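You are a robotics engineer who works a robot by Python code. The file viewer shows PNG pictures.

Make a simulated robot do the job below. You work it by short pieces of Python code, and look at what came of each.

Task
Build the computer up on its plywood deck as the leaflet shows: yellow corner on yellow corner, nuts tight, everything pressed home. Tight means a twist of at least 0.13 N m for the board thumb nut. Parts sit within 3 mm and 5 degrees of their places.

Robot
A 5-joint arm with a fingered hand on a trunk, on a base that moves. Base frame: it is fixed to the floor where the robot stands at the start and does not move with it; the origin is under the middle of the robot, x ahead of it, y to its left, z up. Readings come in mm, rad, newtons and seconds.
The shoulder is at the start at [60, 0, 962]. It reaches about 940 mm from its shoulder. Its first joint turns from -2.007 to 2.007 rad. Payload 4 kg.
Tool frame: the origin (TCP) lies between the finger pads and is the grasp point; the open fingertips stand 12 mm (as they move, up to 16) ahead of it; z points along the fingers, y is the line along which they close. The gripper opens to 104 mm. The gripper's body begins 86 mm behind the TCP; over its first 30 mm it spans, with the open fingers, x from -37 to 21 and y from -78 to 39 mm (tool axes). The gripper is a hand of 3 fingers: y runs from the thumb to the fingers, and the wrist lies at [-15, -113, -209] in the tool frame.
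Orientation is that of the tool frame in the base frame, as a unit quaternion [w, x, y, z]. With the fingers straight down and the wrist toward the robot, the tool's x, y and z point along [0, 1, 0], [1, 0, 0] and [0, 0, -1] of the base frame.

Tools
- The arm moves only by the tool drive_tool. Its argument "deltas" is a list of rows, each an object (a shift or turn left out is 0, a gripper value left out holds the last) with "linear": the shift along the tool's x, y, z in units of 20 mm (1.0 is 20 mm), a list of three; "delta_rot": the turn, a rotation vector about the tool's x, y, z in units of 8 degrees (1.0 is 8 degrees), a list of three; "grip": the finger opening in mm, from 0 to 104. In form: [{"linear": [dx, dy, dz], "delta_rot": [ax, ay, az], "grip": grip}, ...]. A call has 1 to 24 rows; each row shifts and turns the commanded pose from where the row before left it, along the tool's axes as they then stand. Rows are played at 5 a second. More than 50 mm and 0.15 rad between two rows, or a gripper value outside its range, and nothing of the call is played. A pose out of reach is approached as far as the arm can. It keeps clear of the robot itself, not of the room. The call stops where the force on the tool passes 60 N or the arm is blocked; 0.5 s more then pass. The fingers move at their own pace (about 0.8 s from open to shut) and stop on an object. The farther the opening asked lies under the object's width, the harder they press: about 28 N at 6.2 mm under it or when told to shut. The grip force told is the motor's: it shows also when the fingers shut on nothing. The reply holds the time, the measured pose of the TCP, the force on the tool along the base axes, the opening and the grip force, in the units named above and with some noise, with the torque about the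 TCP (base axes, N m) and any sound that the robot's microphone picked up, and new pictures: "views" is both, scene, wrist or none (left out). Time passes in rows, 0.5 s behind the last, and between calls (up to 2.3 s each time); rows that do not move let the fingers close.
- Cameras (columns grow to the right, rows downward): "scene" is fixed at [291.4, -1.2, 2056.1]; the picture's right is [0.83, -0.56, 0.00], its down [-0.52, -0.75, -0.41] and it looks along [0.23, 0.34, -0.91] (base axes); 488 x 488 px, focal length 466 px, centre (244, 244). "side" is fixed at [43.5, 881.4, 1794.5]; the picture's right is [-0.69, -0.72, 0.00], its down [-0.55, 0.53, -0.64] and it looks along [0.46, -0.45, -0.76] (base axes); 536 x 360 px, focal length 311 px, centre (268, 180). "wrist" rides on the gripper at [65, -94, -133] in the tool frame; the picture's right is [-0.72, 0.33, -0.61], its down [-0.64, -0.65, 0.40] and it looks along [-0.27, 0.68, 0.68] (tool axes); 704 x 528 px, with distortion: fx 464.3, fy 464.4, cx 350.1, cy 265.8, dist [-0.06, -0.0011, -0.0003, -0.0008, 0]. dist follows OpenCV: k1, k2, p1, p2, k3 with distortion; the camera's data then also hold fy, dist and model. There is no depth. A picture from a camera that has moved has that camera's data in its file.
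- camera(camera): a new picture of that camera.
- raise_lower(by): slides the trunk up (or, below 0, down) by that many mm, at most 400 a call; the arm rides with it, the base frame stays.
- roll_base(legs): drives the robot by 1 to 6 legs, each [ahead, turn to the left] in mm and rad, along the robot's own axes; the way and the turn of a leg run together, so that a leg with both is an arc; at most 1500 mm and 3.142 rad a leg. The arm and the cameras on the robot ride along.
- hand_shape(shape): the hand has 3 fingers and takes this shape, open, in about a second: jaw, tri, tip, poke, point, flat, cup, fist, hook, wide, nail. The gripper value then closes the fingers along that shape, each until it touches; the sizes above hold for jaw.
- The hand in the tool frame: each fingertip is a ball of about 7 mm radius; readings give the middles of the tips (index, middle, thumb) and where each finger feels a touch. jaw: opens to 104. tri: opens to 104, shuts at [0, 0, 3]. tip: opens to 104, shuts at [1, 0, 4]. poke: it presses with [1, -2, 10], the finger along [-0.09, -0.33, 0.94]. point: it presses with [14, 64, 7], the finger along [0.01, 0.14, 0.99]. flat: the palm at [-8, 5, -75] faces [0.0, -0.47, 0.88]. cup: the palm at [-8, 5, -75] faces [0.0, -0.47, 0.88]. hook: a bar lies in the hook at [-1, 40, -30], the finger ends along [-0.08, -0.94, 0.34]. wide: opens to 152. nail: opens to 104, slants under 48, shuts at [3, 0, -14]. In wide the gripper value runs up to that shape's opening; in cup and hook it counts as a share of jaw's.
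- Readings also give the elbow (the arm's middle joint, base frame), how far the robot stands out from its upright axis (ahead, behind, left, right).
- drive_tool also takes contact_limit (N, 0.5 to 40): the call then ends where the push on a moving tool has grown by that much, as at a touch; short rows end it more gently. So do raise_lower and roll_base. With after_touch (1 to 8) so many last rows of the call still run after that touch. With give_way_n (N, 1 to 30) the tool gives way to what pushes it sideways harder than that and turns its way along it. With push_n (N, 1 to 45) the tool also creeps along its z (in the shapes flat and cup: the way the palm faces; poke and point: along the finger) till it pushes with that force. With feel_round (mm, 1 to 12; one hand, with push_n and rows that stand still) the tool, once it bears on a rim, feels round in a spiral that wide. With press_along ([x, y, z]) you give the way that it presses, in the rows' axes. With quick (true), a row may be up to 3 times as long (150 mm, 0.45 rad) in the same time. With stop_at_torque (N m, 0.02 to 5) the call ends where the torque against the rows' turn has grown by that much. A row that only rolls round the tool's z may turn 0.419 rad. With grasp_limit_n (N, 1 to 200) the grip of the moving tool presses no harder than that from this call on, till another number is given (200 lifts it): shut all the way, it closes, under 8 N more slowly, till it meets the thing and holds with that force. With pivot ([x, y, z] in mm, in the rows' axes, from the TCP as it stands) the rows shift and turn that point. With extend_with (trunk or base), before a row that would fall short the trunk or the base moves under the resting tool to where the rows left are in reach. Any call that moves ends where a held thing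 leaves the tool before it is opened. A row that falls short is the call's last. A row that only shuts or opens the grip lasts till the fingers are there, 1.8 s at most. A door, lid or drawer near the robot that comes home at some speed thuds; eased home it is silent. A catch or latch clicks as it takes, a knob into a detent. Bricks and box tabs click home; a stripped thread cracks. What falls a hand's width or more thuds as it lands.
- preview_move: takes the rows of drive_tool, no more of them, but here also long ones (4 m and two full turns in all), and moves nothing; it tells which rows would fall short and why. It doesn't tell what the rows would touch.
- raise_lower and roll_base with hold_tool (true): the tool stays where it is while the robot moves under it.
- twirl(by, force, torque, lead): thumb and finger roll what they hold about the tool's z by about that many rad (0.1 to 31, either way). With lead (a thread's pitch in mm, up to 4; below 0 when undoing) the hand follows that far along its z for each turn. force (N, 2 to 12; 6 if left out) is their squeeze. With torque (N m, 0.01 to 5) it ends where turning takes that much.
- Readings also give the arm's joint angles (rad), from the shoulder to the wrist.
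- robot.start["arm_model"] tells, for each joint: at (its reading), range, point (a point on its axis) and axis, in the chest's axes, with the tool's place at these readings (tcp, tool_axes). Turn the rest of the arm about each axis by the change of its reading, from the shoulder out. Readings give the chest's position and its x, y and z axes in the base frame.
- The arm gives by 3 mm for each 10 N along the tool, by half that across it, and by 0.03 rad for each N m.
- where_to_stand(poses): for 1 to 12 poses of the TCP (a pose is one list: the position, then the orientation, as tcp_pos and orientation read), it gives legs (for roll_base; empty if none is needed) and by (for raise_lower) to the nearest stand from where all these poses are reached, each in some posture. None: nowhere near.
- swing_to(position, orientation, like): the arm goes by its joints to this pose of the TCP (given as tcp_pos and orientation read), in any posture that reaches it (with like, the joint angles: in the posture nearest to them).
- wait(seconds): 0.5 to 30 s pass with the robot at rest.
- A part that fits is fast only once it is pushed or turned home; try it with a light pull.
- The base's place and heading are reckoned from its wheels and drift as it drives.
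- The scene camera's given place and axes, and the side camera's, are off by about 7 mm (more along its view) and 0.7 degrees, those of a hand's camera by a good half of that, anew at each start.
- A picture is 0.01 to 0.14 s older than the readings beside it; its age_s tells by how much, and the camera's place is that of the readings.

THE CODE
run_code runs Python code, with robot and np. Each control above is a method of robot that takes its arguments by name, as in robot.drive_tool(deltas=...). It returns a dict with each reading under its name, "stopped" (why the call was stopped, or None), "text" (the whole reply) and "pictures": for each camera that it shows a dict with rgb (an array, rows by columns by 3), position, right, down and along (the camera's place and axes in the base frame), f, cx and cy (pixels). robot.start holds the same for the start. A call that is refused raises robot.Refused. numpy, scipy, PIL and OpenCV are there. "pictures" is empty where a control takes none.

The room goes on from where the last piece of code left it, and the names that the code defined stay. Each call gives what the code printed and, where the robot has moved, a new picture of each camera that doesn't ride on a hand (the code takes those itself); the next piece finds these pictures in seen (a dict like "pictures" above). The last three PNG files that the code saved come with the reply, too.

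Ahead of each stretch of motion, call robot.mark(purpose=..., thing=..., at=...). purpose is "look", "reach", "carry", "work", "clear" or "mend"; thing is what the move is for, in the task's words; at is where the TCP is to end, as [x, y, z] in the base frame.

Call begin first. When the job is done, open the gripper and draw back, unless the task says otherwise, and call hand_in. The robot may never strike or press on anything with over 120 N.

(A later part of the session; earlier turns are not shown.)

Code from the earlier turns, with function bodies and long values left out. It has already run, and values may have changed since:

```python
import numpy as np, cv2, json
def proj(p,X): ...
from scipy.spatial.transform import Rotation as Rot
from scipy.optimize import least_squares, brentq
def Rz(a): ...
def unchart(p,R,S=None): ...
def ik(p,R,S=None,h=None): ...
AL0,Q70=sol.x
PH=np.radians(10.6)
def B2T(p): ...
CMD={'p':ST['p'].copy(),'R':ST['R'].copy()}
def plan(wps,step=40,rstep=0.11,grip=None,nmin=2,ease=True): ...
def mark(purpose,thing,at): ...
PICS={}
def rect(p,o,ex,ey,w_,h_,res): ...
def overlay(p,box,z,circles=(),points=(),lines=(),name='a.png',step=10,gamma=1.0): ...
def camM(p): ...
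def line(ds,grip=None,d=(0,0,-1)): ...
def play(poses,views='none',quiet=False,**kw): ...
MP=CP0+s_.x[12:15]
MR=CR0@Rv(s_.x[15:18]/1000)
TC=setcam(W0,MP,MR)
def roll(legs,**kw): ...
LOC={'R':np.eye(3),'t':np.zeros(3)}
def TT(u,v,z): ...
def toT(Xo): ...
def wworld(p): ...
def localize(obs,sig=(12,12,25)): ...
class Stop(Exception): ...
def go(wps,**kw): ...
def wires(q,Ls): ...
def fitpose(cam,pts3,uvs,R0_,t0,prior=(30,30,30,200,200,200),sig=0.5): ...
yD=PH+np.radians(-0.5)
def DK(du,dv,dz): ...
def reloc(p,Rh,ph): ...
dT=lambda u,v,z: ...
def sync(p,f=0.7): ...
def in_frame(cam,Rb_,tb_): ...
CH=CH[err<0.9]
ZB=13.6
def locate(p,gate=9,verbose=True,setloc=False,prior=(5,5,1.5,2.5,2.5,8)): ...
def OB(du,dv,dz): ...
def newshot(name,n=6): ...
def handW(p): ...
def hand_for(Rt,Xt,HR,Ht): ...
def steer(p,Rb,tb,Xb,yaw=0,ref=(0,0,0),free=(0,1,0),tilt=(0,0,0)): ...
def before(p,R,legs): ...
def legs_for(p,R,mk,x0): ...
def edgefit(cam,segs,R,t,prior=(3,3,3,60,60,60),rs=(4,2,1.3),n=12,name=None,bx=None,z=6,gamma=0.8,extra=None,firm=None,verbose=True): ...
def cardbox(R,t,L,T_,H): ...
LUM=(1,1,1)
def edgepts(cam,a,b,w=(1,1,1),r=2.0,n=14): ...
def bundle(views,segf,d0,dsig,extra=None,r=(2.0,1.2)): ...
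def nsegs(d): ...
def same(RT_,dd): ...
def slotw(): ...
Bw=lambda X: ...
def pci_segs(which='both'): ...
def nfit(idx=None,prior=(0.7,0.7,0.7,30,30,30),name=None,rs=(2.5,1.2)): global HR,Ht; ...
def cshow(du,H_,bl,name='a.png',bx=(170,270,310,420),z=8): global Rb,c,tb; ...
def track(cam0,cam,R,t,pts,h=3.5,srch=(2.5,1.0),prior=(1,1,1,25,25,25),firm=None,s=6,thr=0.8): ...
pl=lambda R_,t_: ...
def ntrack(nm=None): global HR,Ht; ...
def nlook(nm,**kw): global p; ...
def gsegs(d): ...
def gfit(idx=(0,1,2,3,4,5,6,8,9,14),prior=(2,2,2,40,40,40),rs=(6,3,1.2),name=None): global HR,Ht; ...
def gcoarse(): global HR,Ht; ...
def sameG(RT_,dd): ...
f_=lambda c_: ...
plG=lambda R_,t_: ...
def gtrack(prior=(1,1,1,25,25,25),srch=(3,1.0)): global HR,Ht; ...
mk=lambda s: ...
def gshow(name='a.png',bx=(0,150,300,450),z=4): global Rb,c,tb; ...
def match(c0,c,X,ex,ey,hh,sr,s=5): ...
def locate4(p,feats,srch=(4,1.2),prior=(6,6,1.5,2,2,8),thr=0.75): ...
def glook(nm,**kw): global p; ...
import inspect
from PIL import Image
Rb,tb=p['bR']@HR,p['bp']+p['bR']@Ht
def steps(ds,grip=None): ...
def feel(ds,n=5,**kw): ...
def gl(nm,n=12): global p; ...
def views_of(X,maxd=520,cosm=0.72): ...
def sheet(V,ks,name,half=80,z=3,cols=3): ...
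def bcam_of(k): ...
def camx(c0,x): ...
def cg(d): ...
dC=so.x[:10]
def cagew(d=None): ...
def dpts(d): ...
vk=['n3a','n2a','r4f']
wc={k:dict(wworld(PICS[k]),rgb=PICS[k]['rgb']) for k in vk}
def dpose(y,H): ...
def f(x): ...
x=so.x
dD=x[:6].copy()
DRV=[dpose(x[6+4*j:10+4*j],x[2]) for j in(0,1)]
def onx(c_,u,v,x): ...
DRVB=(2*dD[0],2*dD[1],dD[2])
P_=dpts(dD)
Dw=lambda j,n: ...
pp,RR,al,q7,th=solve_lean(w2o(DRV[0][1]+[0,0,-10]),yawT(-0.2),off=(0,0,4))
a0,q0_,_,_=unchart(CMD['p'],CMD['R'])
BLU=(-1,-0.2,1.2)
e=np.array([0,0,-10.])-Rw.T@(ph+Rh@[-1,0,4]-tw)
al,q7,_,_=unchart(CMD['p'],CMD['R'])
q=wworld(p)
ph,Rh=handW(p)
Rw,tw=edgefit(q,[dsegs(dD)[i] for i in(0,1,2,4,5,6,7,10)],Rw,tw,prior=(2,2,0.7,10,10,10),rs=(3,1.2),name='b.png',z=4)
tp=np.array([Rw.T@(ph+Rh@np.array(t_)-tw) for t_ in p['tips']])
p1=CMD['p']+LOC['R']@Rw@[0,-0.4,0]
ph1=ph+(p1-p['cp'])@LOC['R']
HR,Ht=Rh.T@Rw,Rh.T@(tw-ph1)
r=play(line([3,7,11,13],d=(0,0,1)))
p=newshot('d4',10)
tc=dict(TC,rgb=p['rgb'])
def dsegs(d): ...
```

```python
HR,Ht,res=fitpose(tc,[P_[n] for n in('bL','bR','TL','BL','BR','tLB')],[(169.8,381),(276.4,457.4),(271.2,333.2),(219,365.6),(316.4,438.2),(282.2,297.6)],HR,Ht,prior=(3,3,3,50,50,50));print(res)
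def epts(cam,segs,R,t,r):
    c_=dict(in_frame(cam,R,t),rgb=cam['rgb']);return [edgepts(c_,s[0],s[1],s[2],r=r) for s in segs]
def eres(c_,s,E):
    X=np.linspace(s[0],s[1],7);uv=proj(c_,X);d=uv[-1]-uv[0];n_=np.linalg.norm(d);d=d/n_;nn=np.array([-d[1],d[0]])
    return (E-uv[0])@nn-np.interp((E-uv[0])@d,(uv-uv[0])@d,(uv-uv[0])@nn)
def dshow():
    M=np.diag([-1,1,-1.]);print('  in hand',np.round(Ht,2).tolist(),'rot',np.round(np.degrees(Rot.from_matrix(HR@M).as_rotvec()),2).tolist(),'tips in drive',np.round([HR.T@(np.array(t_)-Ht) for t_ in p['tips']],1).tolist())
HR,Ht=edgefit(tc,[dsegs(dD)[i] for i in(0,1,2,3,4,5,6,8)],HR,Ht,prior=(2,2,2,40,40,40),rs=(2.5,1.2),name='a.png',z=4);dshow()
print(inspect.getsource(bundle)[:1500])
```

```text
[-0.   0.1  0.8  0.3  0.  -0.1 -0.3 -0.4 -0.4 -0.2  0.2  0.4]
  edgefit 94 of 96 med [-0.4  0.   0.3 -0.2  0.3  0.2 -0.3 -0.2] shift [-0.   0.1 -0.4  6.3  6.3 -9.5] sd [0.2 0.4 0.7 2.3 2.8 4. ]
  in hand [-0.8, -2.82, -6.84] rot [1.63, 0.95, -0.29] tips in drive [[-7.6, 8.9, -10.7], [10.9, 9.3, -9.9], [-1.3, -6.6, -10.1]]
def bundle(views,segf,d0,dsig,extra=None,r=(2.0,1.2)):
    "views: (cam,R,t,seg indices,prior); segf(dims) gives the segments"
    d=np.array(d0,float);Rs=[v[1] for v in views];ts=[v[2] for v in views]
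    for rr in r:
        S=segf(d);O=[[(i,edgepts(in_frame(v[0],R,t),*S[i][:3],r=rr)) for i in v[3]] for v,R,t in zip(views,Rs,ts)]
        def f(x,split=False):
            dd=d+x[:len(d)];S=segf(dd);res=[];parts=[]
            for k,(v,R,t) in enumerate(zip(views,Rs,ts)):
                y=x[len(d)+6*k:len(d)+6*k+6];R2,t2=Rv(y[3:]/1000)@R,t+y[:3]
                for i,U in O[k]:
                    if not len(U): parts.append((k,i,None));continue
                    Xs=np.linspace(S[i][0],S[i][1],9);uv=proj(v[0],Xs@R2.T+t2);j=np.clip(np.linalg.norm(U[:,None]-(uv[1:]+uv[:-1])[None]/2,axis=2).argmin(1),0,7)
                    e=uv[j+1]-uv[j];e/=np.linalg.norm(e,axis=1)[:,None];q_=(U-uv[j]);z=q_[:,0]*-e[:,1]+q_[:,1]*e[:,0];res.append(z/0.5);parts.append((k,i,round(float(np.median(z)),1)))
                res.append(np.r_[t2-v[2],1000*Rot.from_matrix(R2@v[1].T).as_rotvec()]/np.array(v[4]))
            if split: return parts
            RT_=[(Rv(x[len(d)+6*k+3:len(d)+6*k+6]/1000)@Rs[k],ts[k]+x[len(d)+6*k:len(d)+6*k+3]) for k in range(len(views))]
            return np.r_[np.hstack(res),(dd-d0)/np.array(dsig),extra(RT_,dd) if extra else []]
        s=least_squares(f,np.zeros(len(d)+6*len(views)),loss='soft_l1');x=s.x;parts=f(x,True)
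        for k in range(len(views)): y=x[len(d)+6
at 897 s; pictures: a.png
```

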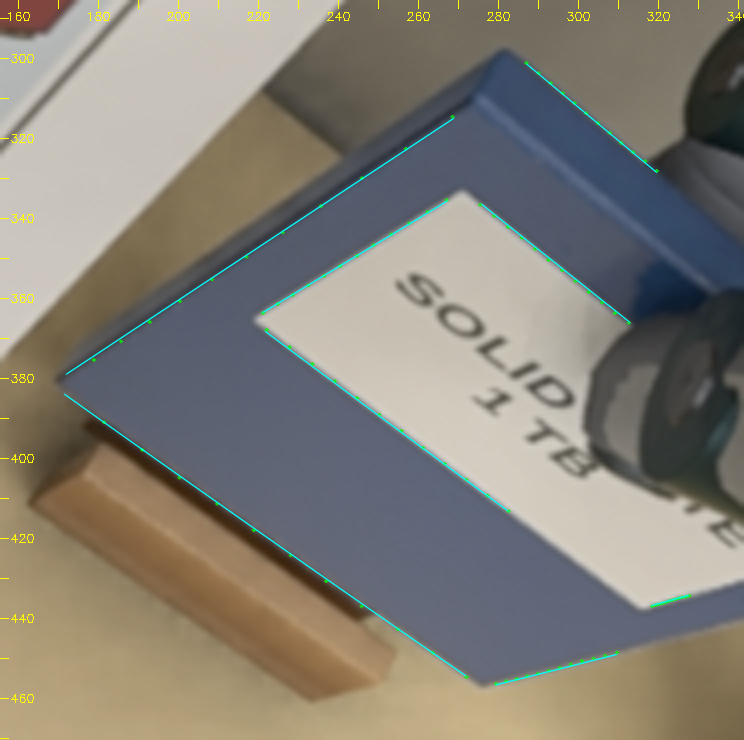

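```python
def dsegs(d):
    a,b,H,lx,z0,z1=d
    return [((-lx+2,-b,z0),(-8,-b,z0),LUM),((-lx,-b,z0-3),(-lx,-b,z1+3),LUM),((-lx+2,-b,z1),(8,-b,z1),LUM),((lx,-b,z1+2),(lx,-b,z1+9),LUM),   #0-3 label
      ((-a,-b,-4),(-a,-b,-H+5),LUM),((-a+2,b,0),(-17,b,0),LUM),((a,-b,-68),(a,-b,-H+3),LUM),((-a+1,-b,-H),(-26,-b,-H),LUM),   #4-7 outline
      ((-a+2,-b,-H),(a-3,-b,-H),BLU),((-a,b,-4),(-a,b,-H+5),LUM),((-a,-b+1,0),(-a,b-1,0),LUM),   #8 whole foot, 9 left back edge, 10 top's end
      ((lx,-b,z0-3),(lx,-b,z1+3),LUM),((0,-b,z0),(lx-2,-b,z0),LUM),((a,-b,-4),(a,-b,-60),BLU),((0,b,0),(a-2,b,0),BLU),((27,-b,-H),(a-1,-b,-H),LUM),((-a,-b,-40),(-a,-b,-H+4),BLU)]  #11.. far side
VW=[]
for k,j,idx in[('n3a',1,(0,1,2,11,12,13,6,14,5,7,15,4)),('n2a',0,(1,2,11,12,13,6,14,7,15,16)),('d1',0,(0,1,2,11,12,13,6,4,7,15)),('d2',0,(0,1,2,3,4,5,6,7,10)),('d3',0,(0,1,2,4,5,6,7,10))]:
    qq=camx(wc[k],x[14+6*vk.index(k):20+6*vk.index(k)]) if k in vk else dict(wworld(PICS[k]),rgb=PICS[k]['rgb'])
    R_,t_=edgefit(qq,[dsegs(dD)[i] for i in idx],*DRV[j],prior=(3,3,1,10,10,10),rs=(3,1.2),verbose=False);VW.append((qq,R_,t_,idx,(5,5,5,12,12,12)))
VW.append((tc,HR,Ht,(0,1,2,3,4,5,6,8),(5,5,5,50,50,50)))
def exD(RT_,dd):
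    o=[((RT_[k][1]+RT_[k][0]@[0,0,-dd[2]])[2]-860)/0.8 for k in range(5)]
    for k in(2,3): o+=list((RT_[k][1]-RT_[4][1])/(1.2 if k==2 else 0.5))+list(Rot.from_matrix(RT_[k][0]@RT_[4][0].T).as_rotvec()/0.004)
    tp=np.array([RT_[5][0].T@(np.array(t_)-RT_[5][1]) for t_ in PICS['d4']['tips']]);o.append(((tp[2,1]+tp[:2,1].mean())/2-0.3)/0.4)
    return np.array(o)
dD2,RsD,tsD=bundle(VW,dsegs,dD,[1,0.5,2,1,1,1],extra=exD)
for R_,t_ in list(zip(RsD,tsD))[:5]: print(B2T(t_),np.round(np.degrees(Rot.from_matrix(Rz(-PH)@R_@Rz(np.pi/2)).as_rotvec()),2).tolist())
HR,Ht=RsD[-1],tsD[-1];dshow()
# pockets, seen from above
rows=[]
for k in['gpu8','net5','gpu0']:
    im=rect(bcam_of(k),np.array([-34,-143,dC[4]]),np.array([0,-1.,0]),np.array([-1.,0,0]),96,76,5);rows.append((255*(im/255.)**0.7).astype(np.uint8))
Image.fromarray(np.hstack(rows)).save('a.png')
```

```text
dims [34.43, 3.39, 98.3, 28.17, -11.5, -54.69] sd [0.07, 0.06, 0.29, 0.06, 0.11, 0.17]
[[-0.0, 0.0, 0.0, -0.2, -0.1, 0.1, 0.1, -0.1, 0.1, -0.1, 0.0, None], [-0.2, -0.0, 0.1, 0.1, 0.1, -0.3, -0.0, -0.0, -0.0, 0.3], [0.0, -0.2, -0.1, 0.0, 0.0, 0.1, -0.2, 0.3, 0.0, 0.1], [0.0, 0.1, 0.1, 0.2, -0.1, -0.0, 0.2, -0.0, 0.0], [-0.0, -0.0, 0.1, -0.1, -0.0, 0.1, 0.0, -0.0], [0.0, -0.0, -0.0, 0.3, -0.1, 0.0, 0.3, 0.1]]
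[913.2 -85.2 957.9] [0.15, 0.1, -0.06]
[914.   34.9 958. ] [-0.11, 0.37, -0.37]
[911.5  35.  959.5] [-0.22, 0.28, -0.4]
[912.9  34.7 958.1] [0.31, 0.19, -0.32]
[912.5  34.3 957.7] [0.15, 0.2, -0.25]
  in hand [-1.02, -2.03, -5.54] rot [1.7, 0.77, -0.01] tips in drive [[-7.9, 8.0, -9.4], [10.6, 8.5, -8.6], [-1.5, -7.4, -8.9]]
at 897 s; pictures: a.png
```

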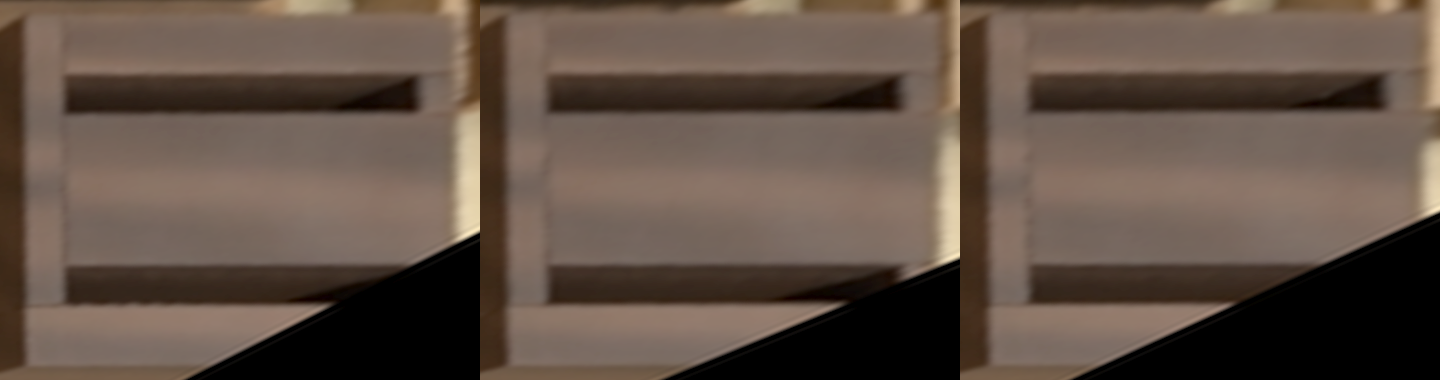

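```python
dD=dD2;P_=dpts(dD);HD=dD[2];DRVB=(2*dD[0],2*dD[1],dD[2]);ZT=10.7
DRV[1]=(RsD[0],tsD[0])
def to_pocket(du,up=24):
    pS,RS=hand_for(LOC['R']@Rz(yD-np.pi/2),OB(du,-192,ZT+up+HD),HR,Ht)
    legs=legs_for(pS,RS,lambda s:[(s,0.0)],160)
    pB,RB=before(pS,RS,legs);al,q7,off,_=unchart(pB,RB);print('before',toT(pB),al-AL0,q7,off,[round(float(v),2) for v in ik(pB,RB)])
    return pB,al,q7,legs
sync(p,0.5)
pB,al,q7,legs=to_pocket(-52.4)
t0=toT(CMD['p']);t1=toT(pB)
go([(TT(t0[0]-45,t0[1]+1,t0[2]+22),al,q7),(TT((t0[0]+t1[0])/2,(t0[1]+t1[1])/2,t1[2]),al,q7),(pB,al,q7)],step=36)
r=roll(legs)
if r['stopped']: raise Stop(r['stopped'])
p=newshot('d5',12);tc=dict(TC,rgb=p['rgb'])
dC=np.array([-106.8,-36.8,-234,-148.5,ZT,-90.8,-52.4,3.8,-192,35.25])
c=dict(in_frame(wworld(p),Rz(yD),DK(0,0,ZB)),rgb=p['rgb'])
overlay(p,(0,0,704,528),2,step=20,gamma=0.8,lines=wires(c,cagew()[:3])+wires(tc,cardbox(HR,Ht,*DRVB)))
```

```text
legs [[174.364, 0.0]] base [138.2 129.6 963. ] 103.4 joints [ 1.8 -0.1  2.   0.6 -0.  -0. ]
before [ 640.4   29.8 1022.6] -0.02978922731263367 -0.021405958981097314 -2.5943071623331054e-16 [1.81, -0.09, 1.98, 0.58, -0.02, -0.0]
time_s=899.0 | stopped=None | force=[-0.9, 0.2, -0.2] | moment=[-0.01, -0.01, 0.01] | finger_gap=1.0 | grip_force=20.0 | tcpT [ 618.   -16.4 1019.6]
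   > touch: [[6.9, 2.3, 4.7], [-12.1, 0.6, 3.5], [1.2, -5.7, 3.4]]
   off cmd [-1.1 -0.6 -3. ] [0.001, -0.006, 0.001]
time_s=900.9 | stopped=None | force=[0.9, -0.2, -1.4] | moment=[0.04, 0.02, -0.01] | finger_gap=1.0 | grip_force=19.9 | tcpT [ 593.3  161.5 1021.9]
   > touch: [[7.6, 2.0, 4.3], [-12.3, 1.1, 3.9], [0.7, -5.6, 3.4]]
   base [128.4 139.3  97.7] shoulder [120.4 198.7 963. ] odo [98.2, 159.9, 1.89] stands [286.0, 286.0, 326.0, 508.0] off cmd [-1.4 -1.  -0.7] [-0.003, -0.005, 0.001]
at 901 s; pictures: scene, side, a.png
```

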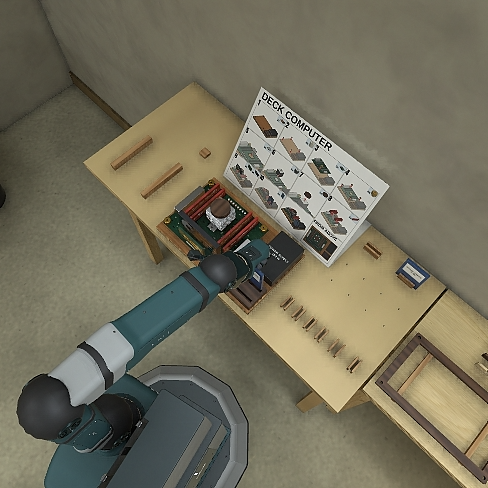

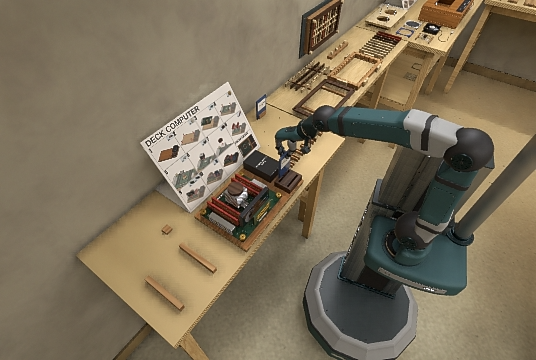

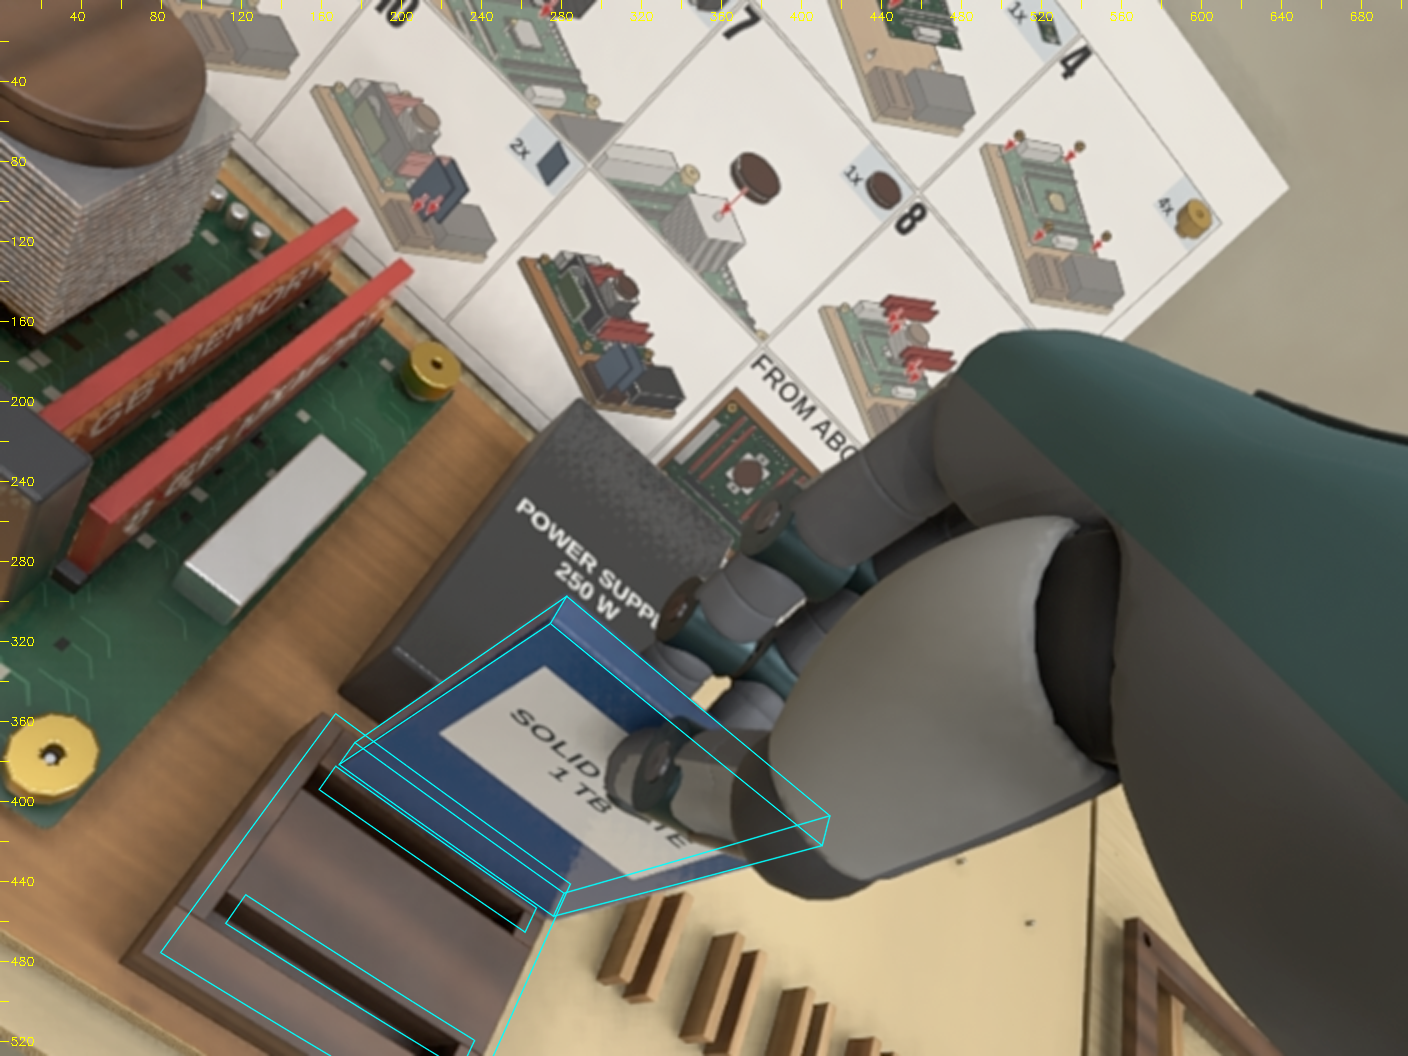

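```python
Pc=cg(dC)
localize([(p,Bw((-85,-104,14.7)),(25,378.8)),(p,Bw((85,-104,14.7)),(217.5,182.5)),(p,Bw(Pc['bRF']),(257,464)),(p,Bw(Pc['bLF']),(151.5,393))],sig=(15,15,20))
try: locate(p,gate=5)
except Exception as e_: print(e_)
c=dict(p['bcam'],rgb=p['rgb'])
overlay(p,(50,340,300,528),5.5,step=10,gamma=0.7,lines=wires(c,cagew()[:3]),name='a.png')
overlay(p,(50,340,300,528),5.5,step=10,gamma=0.7,name='b.png')
overlay(p,(0,80,260,420),3.5,step=10,gamma=0.8,name='c.png',points=[proj(c,X) for X in CH if (X-c['position'])@c['along']>0.7*np.linalg.norm(X-c['position'])]+[proj(c,np.array([s*85,-104,14.7])) for s in(-1,1)])
```

```text
localize [-2.   2.9 -2.3] res px [-1.3 -2.6 -1.7 -1.9  1.1  2.5  2.8  1.5] shoulderT [124.6 191.7 963. ] dyaw deg -5.74
  located with 6 chips, rms 0.06 shift [-0.3  0.6  0.1 -0.  -0.2  6.4] hand [ -50.7 -187.5  126.4]
at 901 s; pictures: a.png, b.png, c.png
```

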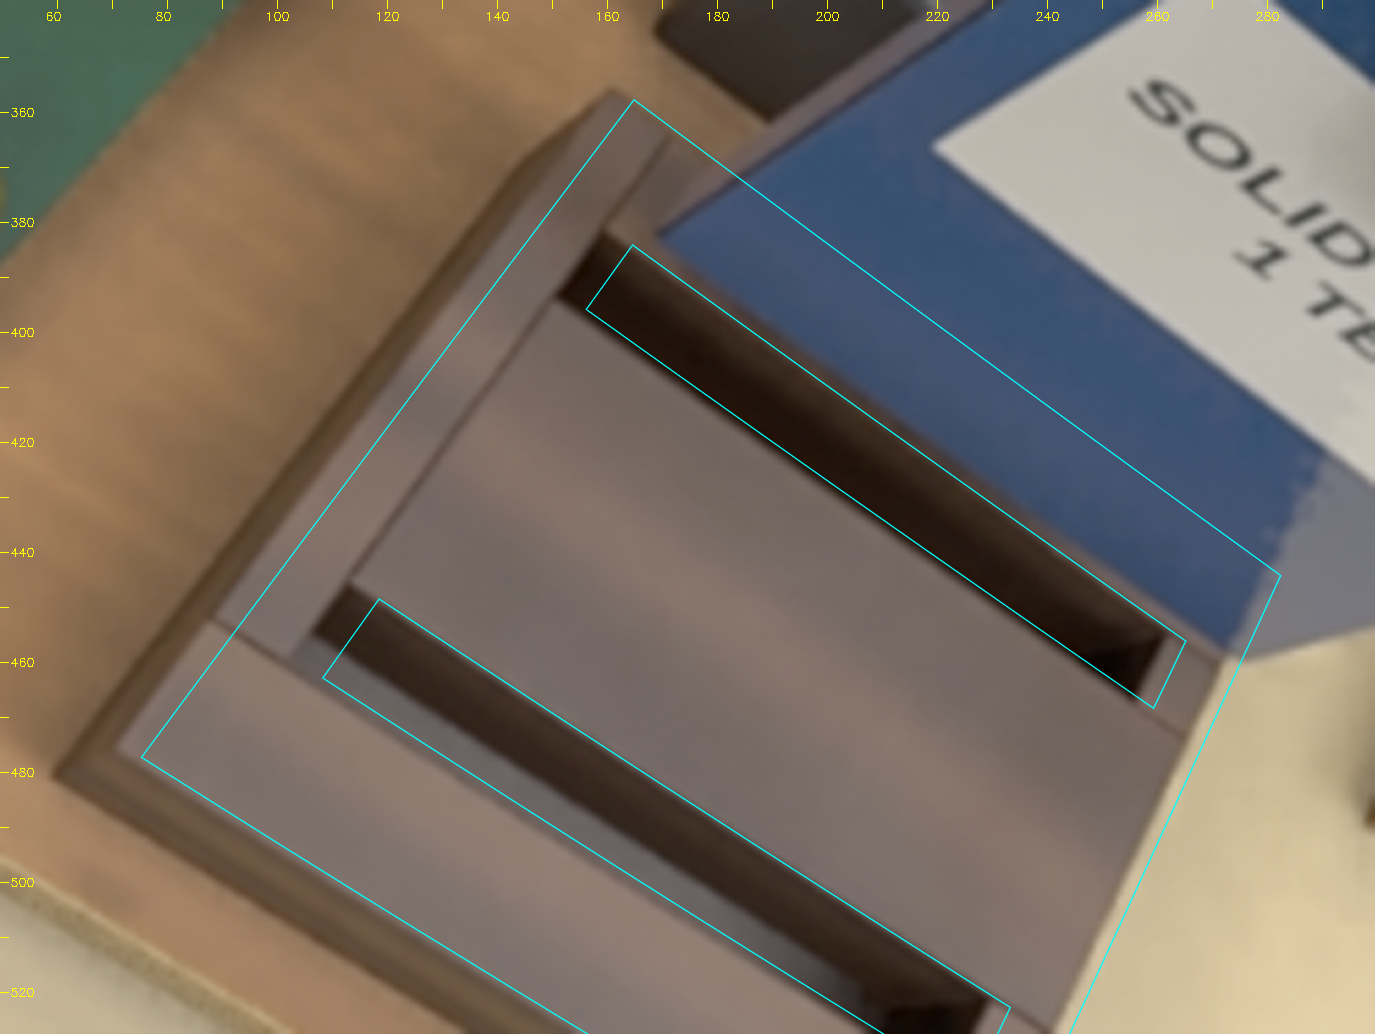

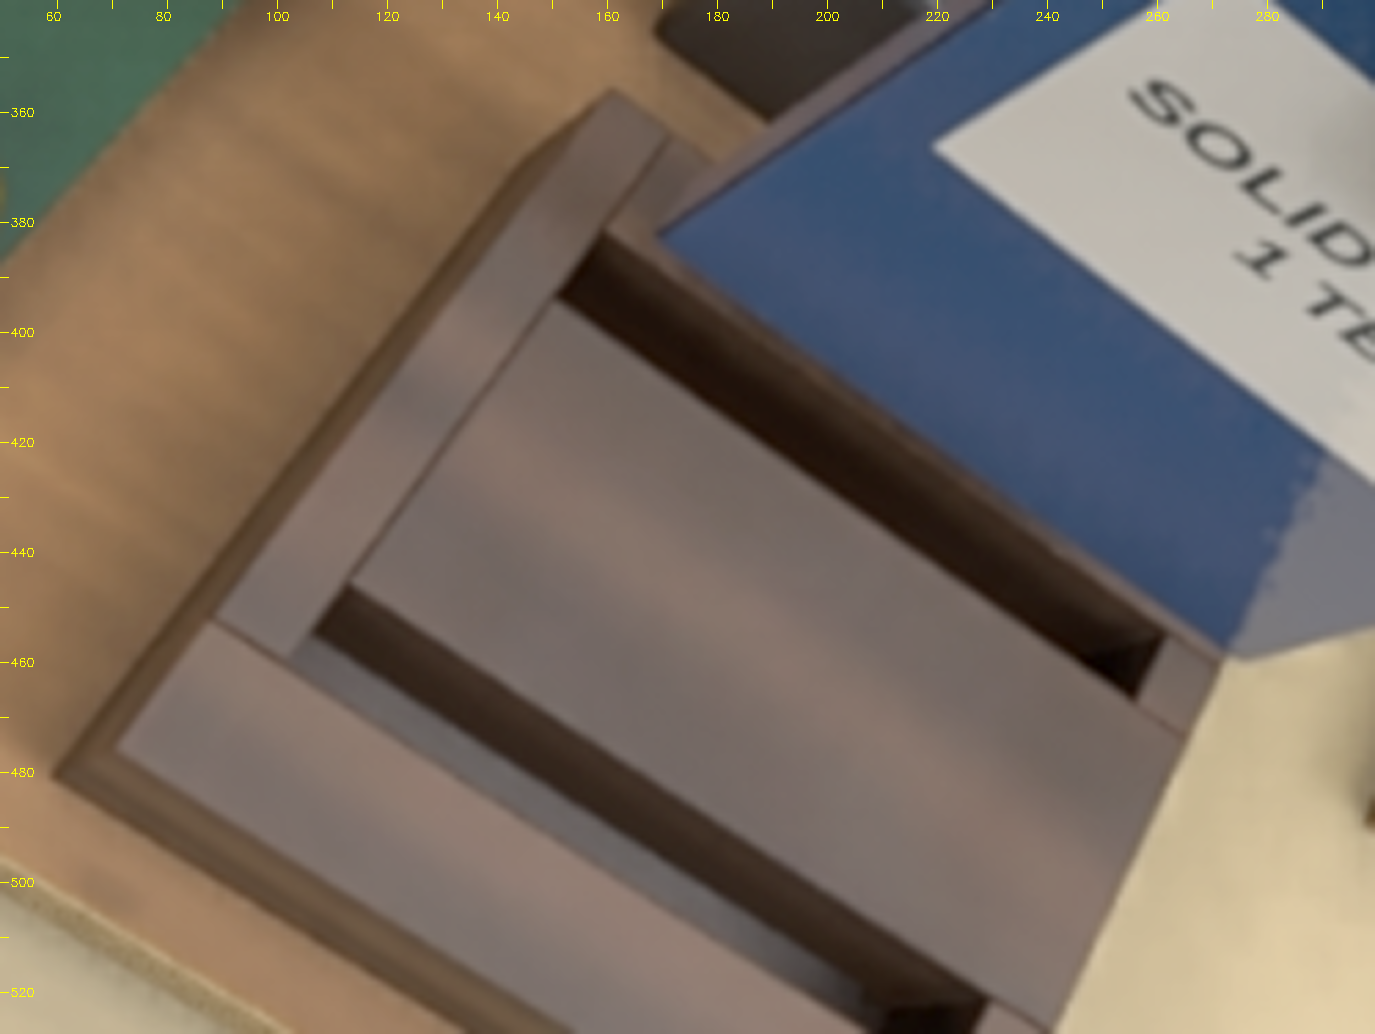

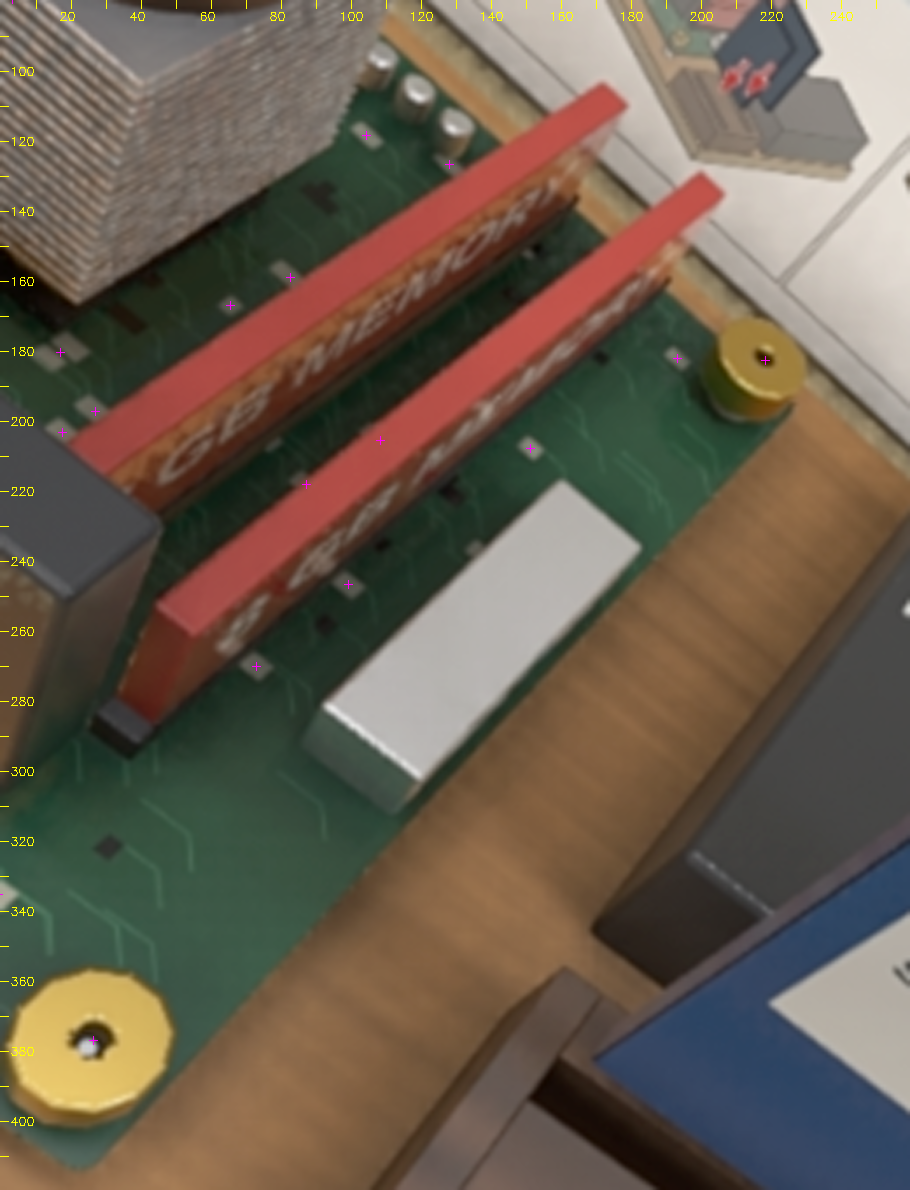

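```python
OBS={'gpu8':dict(tBL=(207.7,412.7),tFL=(144,498.3),tBR=(243,476),bLB=(200.3,432.7),bLF=(196,438.7),bRB=(233,487),bRF=(228,493.3),fLB=(167,479),fLF=(161,488)),
 'd5':dict(bLB=(159.3,381.2),bLF=(150.3,393.3),bRB=(261.3,455),bRF=(255.8,467),fLB=(112.8,445.5),fLF=(102.3,458.7),fRB=(229.2,520.8),tBL=(160.8,355.5),tFL=(70.8,475.5))}
cams={k:bcam_of(k) for k in OBS}
def f(x):
    P=cg(x);return np.hstack([(proj(cams[k],P[n])-uv)/(0.4 if k=='d5' else 1.0) for k in OBS for n,uv in OBS[k].items()])
so=least_squares(f,dC,loss='soft_l1');dC=so.x;print(np.round(dC,2).tolist())
def csegs(d):
    u0,u1,v0,v1,zt,uF,uB,w_,vc,l=d;S=[]
    for u in(uB,uF): S+=[((u+w_,vc+l-3,zt),(u+w_,vc-l+12,zt),LUM),((u-w_,vc+l-3,zt),(u-w_,vc-l+12,zt),LUM),((u+w_-1.3,vc+l,zt),(u-w_+(1.3 if u==uB else 4),vc+l,zt),LUM),((u+w_-1.3,vc-l,zt),(u-w_+1.3,vc-l,zt),LUM)]
    return S+[((u1-2,v1,zt),(u0+2,v1,zt),LUM),((uB-6,v0,zt),(uF+10,v0,zt),LUM),((u0,v1-2,zt),(u0,v1-30,zt),LUM),((u1,v1-1,zt),(u1,v1-12,zt),LUM)]
I3=np.eye(3);Z3=np.zeros(3);tight=(0.4,0.4,0.4,1,1,1.5)
VW=[(bcam_of('d5'),I3,Z3,(0,1,2,3,4,6,8,9,10,11),tight)]+[(bcam_of(k),I3,Z3,(0,1,2,3,4,6,8,11),tight) for k in('gpu8','net5','gpu0')]
dC,RsC,tsC=bundle(VW,csegs,dC,[2]*10)
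ZT=dC[4]
def dloc(idx,prior=(4,4,1.0,1.5,1.5,8),rs=(2.5,1.2),start=None):
    "locate the picture on the cage's edges"
    c0=start or dict(in_frame(wworld(p),Rz(yD),DK(0,0,ZB)),rgb=p['rgb']);S=[csegs(dC)[i] for i in idx];x=np.zeros(6)
    for r_ in rs:
        c_=camx(c0,x);E=[edgepts(c_,*s,r=r_) for s in S]
        so=least_squares(lambda x:np.r_[np.hstack([eres(camx(c0,x),s,e)/0.5 for s,e in zip(S,E) if len(e)]),x/np.array(prior)],x,loss='soft_l1');x=so.x
    c_=camx(c0,x);Rh=camM(c_)@MR.T;ph=c_['position']-Rh@MP;p['bcam']=c_;p['bR']=Rh;p['bp']=ph
    print('  cage:',[round(float(np.median(eres(c_,s,e))),1) if len(e) else None for s,e in zip(S,E)],'shift',x,'hand',ph);reloc(p,Rz(yD)@Rh,DK(0,0,ZB)+Rz(yD)@ph)
def dfit(idx=(0,1,2,3,4,5,6,8),prior=(0.6,0.4,0.6,12,12,12)):
    global HR,Ht
    HR,Ht=edgefit(dict(TC,rgb=p['rgb']),[dsegs(dD)[i] for i in idx],HR,Ht,prior=prior,rs=(2.5,1.2));dshow()
def dview(bx=(110,330,330,500),z=6,name='a.png'):
    global Rb,tb,c
    c=p['bcam'];Rb,tb=p['bR']@HR,p['bp']+p['bR']@Ht
    print('  top',np.round(tb,2),'rot du,dv,z',np.round(np.degrees(Rot.from_matrix(Rb@Rz(np.pi/2)).as_rotvec()),2).tolist(),'foot left,mid,right',np.round([tb+Rb@[x,0,-HD] for x in(-dD[0],0,dD[0])],2).tolist())
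    overlay(p,bx,z,step=10,gamma=0.7,name=name,lines=wires(c,cagew()[1:3]+cardbox(Rb,tb,*DRVB)[:1]))
dloc((0,1,2,3,4,6,8,9,10,11),start=bcam_of('d5'));dfit();dview()
```

```text
[-107.4, -38.05, -230.77, -146.13, 12.44, -91.37, -53.73, 3.67, -188.75, 35.39]
dims [-107.71, -37.67, -231.39, -145.71, 12.84, -91.82, -53.98, 3.92, -188.55, 35.47] sd [0.28, 0.34, 0.57, 0.41, 0.47, 0.29, 0.33, 0.04, 0.48, 0.09]
[[-0.2, 0.0, 0.1, -0.1, -0.1, 0.2, -0.2, -0.0, 0.0, 0.3], [-0.0, -0.1, -0.1, 0.2, -0.0, -0.1, 0.1, 0.8], [0.1, 0.0, -0.1, 0.2, 0.1, -0.2, 0.2, -0.4], [0.1, 0.0, -0.1, 0.1, 0.1, -0.1, 0.2, -0.2]]
  cage: [-0.2, 0.1, 0.0, -0.1, -0.1, 0.2, -0.2, 0.0, 0.0, 0.2] shift [-0.3 -0.   0.2  1.5 -0.3 -3.2] hand [ -51.  -187.5  126.7]
  edgefit 92 of 96 med [ 0.1  0.  -0.  -0.2 -0.8  0.  -0.2 -0. ] shift [-0.1 -0.1 -0.5 12.2  1.1  9.7] sd [0.1 0.2 0.4 1.6 2.5 2.6]
  in hand [-1.14, -2.11, -6.0] rot [2.4, 0.84, 0.55] tips in drive [[-8.1, 8.1, -9.8], [10.4, 8.8, -9.0], [-2.4, -8.2, -9.9]]
  top [ -53.3 -188.6  132.6] rot du,dv,z [-0.06, 0.28, -0.4] foot left,mid,right [[-53.52, -154.27, 34.25], [-53.76, -188.7, 34.28], [-54.0, -223.13, 34.32]]
at 901 s; pictures: a.png
```

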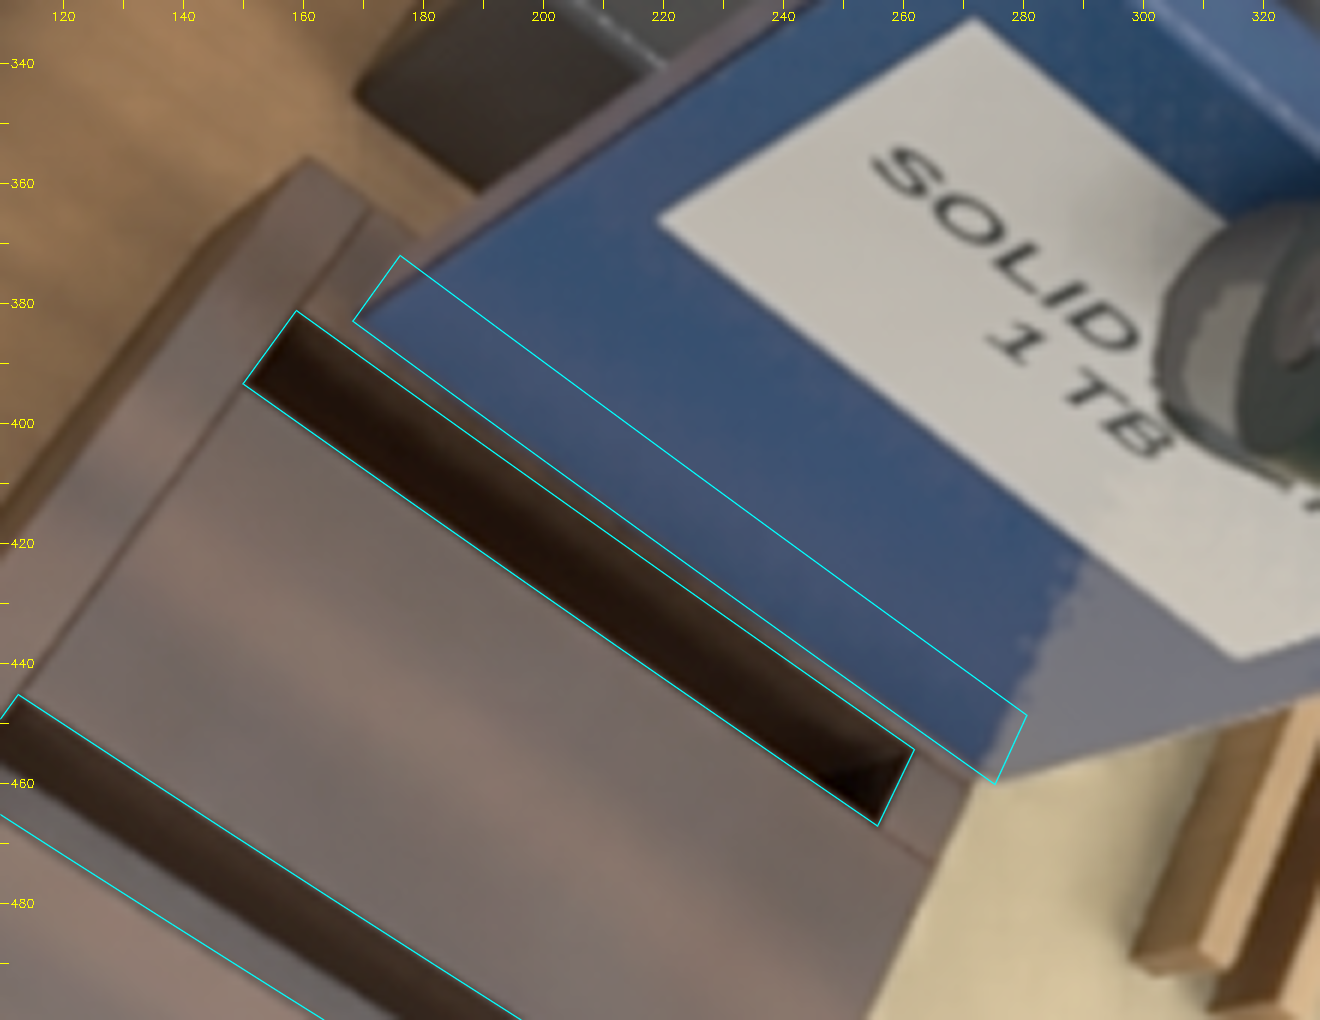

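```python
p1,al1,q1=steer(p,Rb,tb,(dC[6],dC[8],ZT+3),yaw=-np.pi/2,ref=(0,0,-HD),free=(0,1,0))
go([(p1,al1,q1)],step=10,quiet=True)
p=newshot('d6',12);dloc((1,2,4,6,8,9,10,11));dfit((0,1,2,3,4,5,6));dview(bx=(140,350,310,490),z=8)
```

```text
tilt deg -0.31 off -0.0005 move [ -0.7   0.6 -18.4]
  cage: [0.0, 0.1, -0.1, 0.2, -0.3, -0.1, 0.0, 0.2] shift [-0.3  0.   1.3  1.5 -0.7 -1.7] hand [ -51.5 -188.4  108.4]
  edgefit 79 of 84 med [ 0.1  0.  -0.  -0.2 -0.3 -0.  -0.2] shift [ 0.  -0.1 -0.1  1.3 -3.9  7.3] sd [0.2 0.2 0.4 2.4 2.8 3.4]
  in hand [-1.11, -2.18, -6.07] rot [2.47, 0.63, 0.97] tips in drive [[-8.1, 8.2, -9.8], [10.4, 9.0, -9.1], [-2.4, -8.1, -10.0]]
  top [ -54.  -189.4  114.4] rot du,dv,z [-0.6, 0.07, -0.4] foot left,mid,right [[-53.85, -156.03, 15.78], [-54.09, -190.46, 16.14], [-54.33, -224.88, 16.51]]
at 902 s; pictures: scene, side, a.png
```

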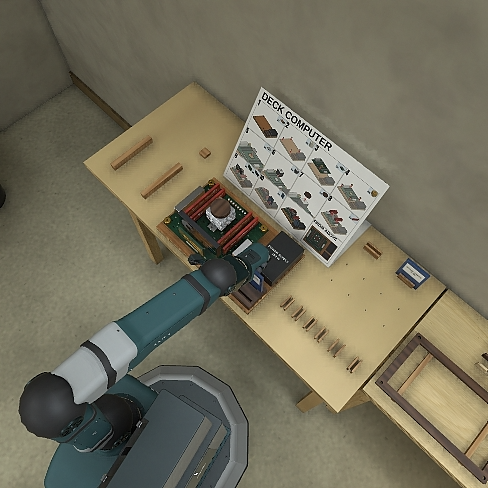

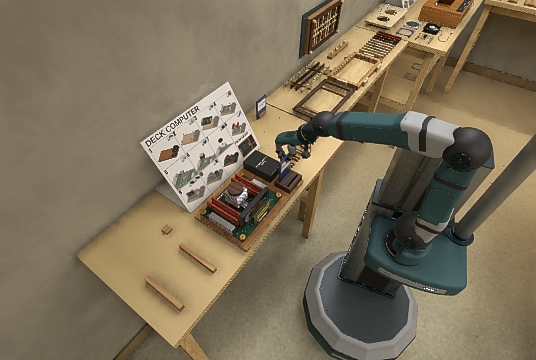

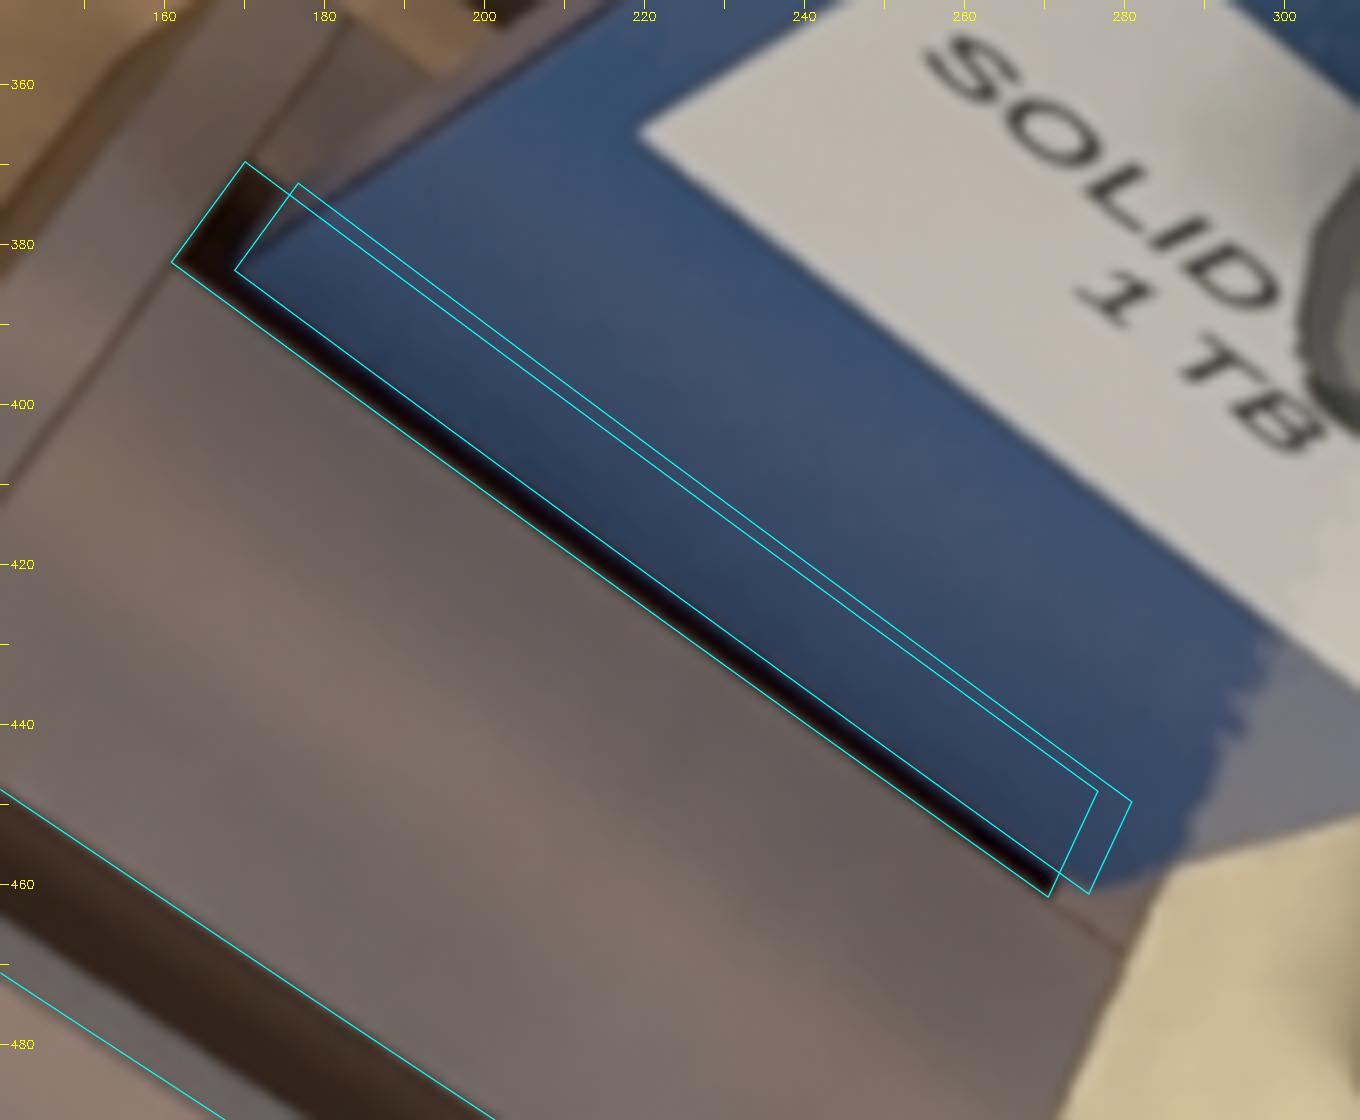

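```python
p1,al1,q1=steer(p,Rb,tb,(dC[6],dC[8]+0.15,ZT+1.5),yaw=-np.pi/2,ref=(0,0,-HD),free=(0,1,0))
P=plan([(p1,al1,q1)],step=2);R1=P[-1][1]
P+=[(p1+[0,0,-z_],R1,None) for z_ in(0.3,1.5,3,4.5,6)]
r=play(P,contact_limit=3)
p=newshot('d7',12);dloc((1,2,4,6,8,9,10,11));dfit((0,1,2,3,4,5,6));dview(bx=(140,350,310,490),z=8)
```

```text
tilt deg -0.71 off 0.0023 move [-0.   2.2 -1.8]
time_s=903.3 | stopped=stopped in row 5: the force on the tool changed by as much as was asked; the commanded pose now lies on the row's line, as far along as the tool got | force=[0.0, 1.8, 2.4] | moment=[0.03, -0.01, 0.02] | finger_gap=0.0 | grip_force=20.3 | tcpT [ 593.9  164.1 1001.8]
   > touch: [[6.0, 0.2, 3.4], [-13.5, 2.1, 5.7], [-1.4, -5.6, 2.7]]
   > stopped in row 5: the force on the tool changed by as much as was asked; the commanded pose now lies on the row's line, as far along as the tool got
   off cmd [-0.3 -1.1  0. ] [-0.002, -0.006, -0.005]
  cage: [-0.0, -1.1, -0.2, 0.3, -0.1, -0.1, 0.0, 0.2] shift [-0.3 -0.8  1.4  1.9 -0.5  1.4] hand [ -51.7 -185.   107.2]
  edgefit 38 of 84 med [ 0.9  0.4 -0.3 -0.1 -0.7 -0.4 -0.1] shift [-0.3 -0.2 -0.1  5.3 -6.9  8.4] sd [0.2 0.3 0.5 5.2 4.  5.4]
  in hand [-1.41, -2.33, -6.15] rot [2.76, 0.24, 1.46] tips in drive [[-7.5, 4.7, -9.9], [10.3, 8.1, -9.1], [-0.2, -5.4, -8.3]]
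  top [ -54.3 -186.4  113.3] rot du,dv,z [-0.83, 0.3, -0.73] foot left,mid,right [[-54.4, -153.35, 14.49], [-54.84, -187.78, 14.99], [-55.27, -222.2, 15.49]]
at 903 s; pictures: scene, side, a.png
```

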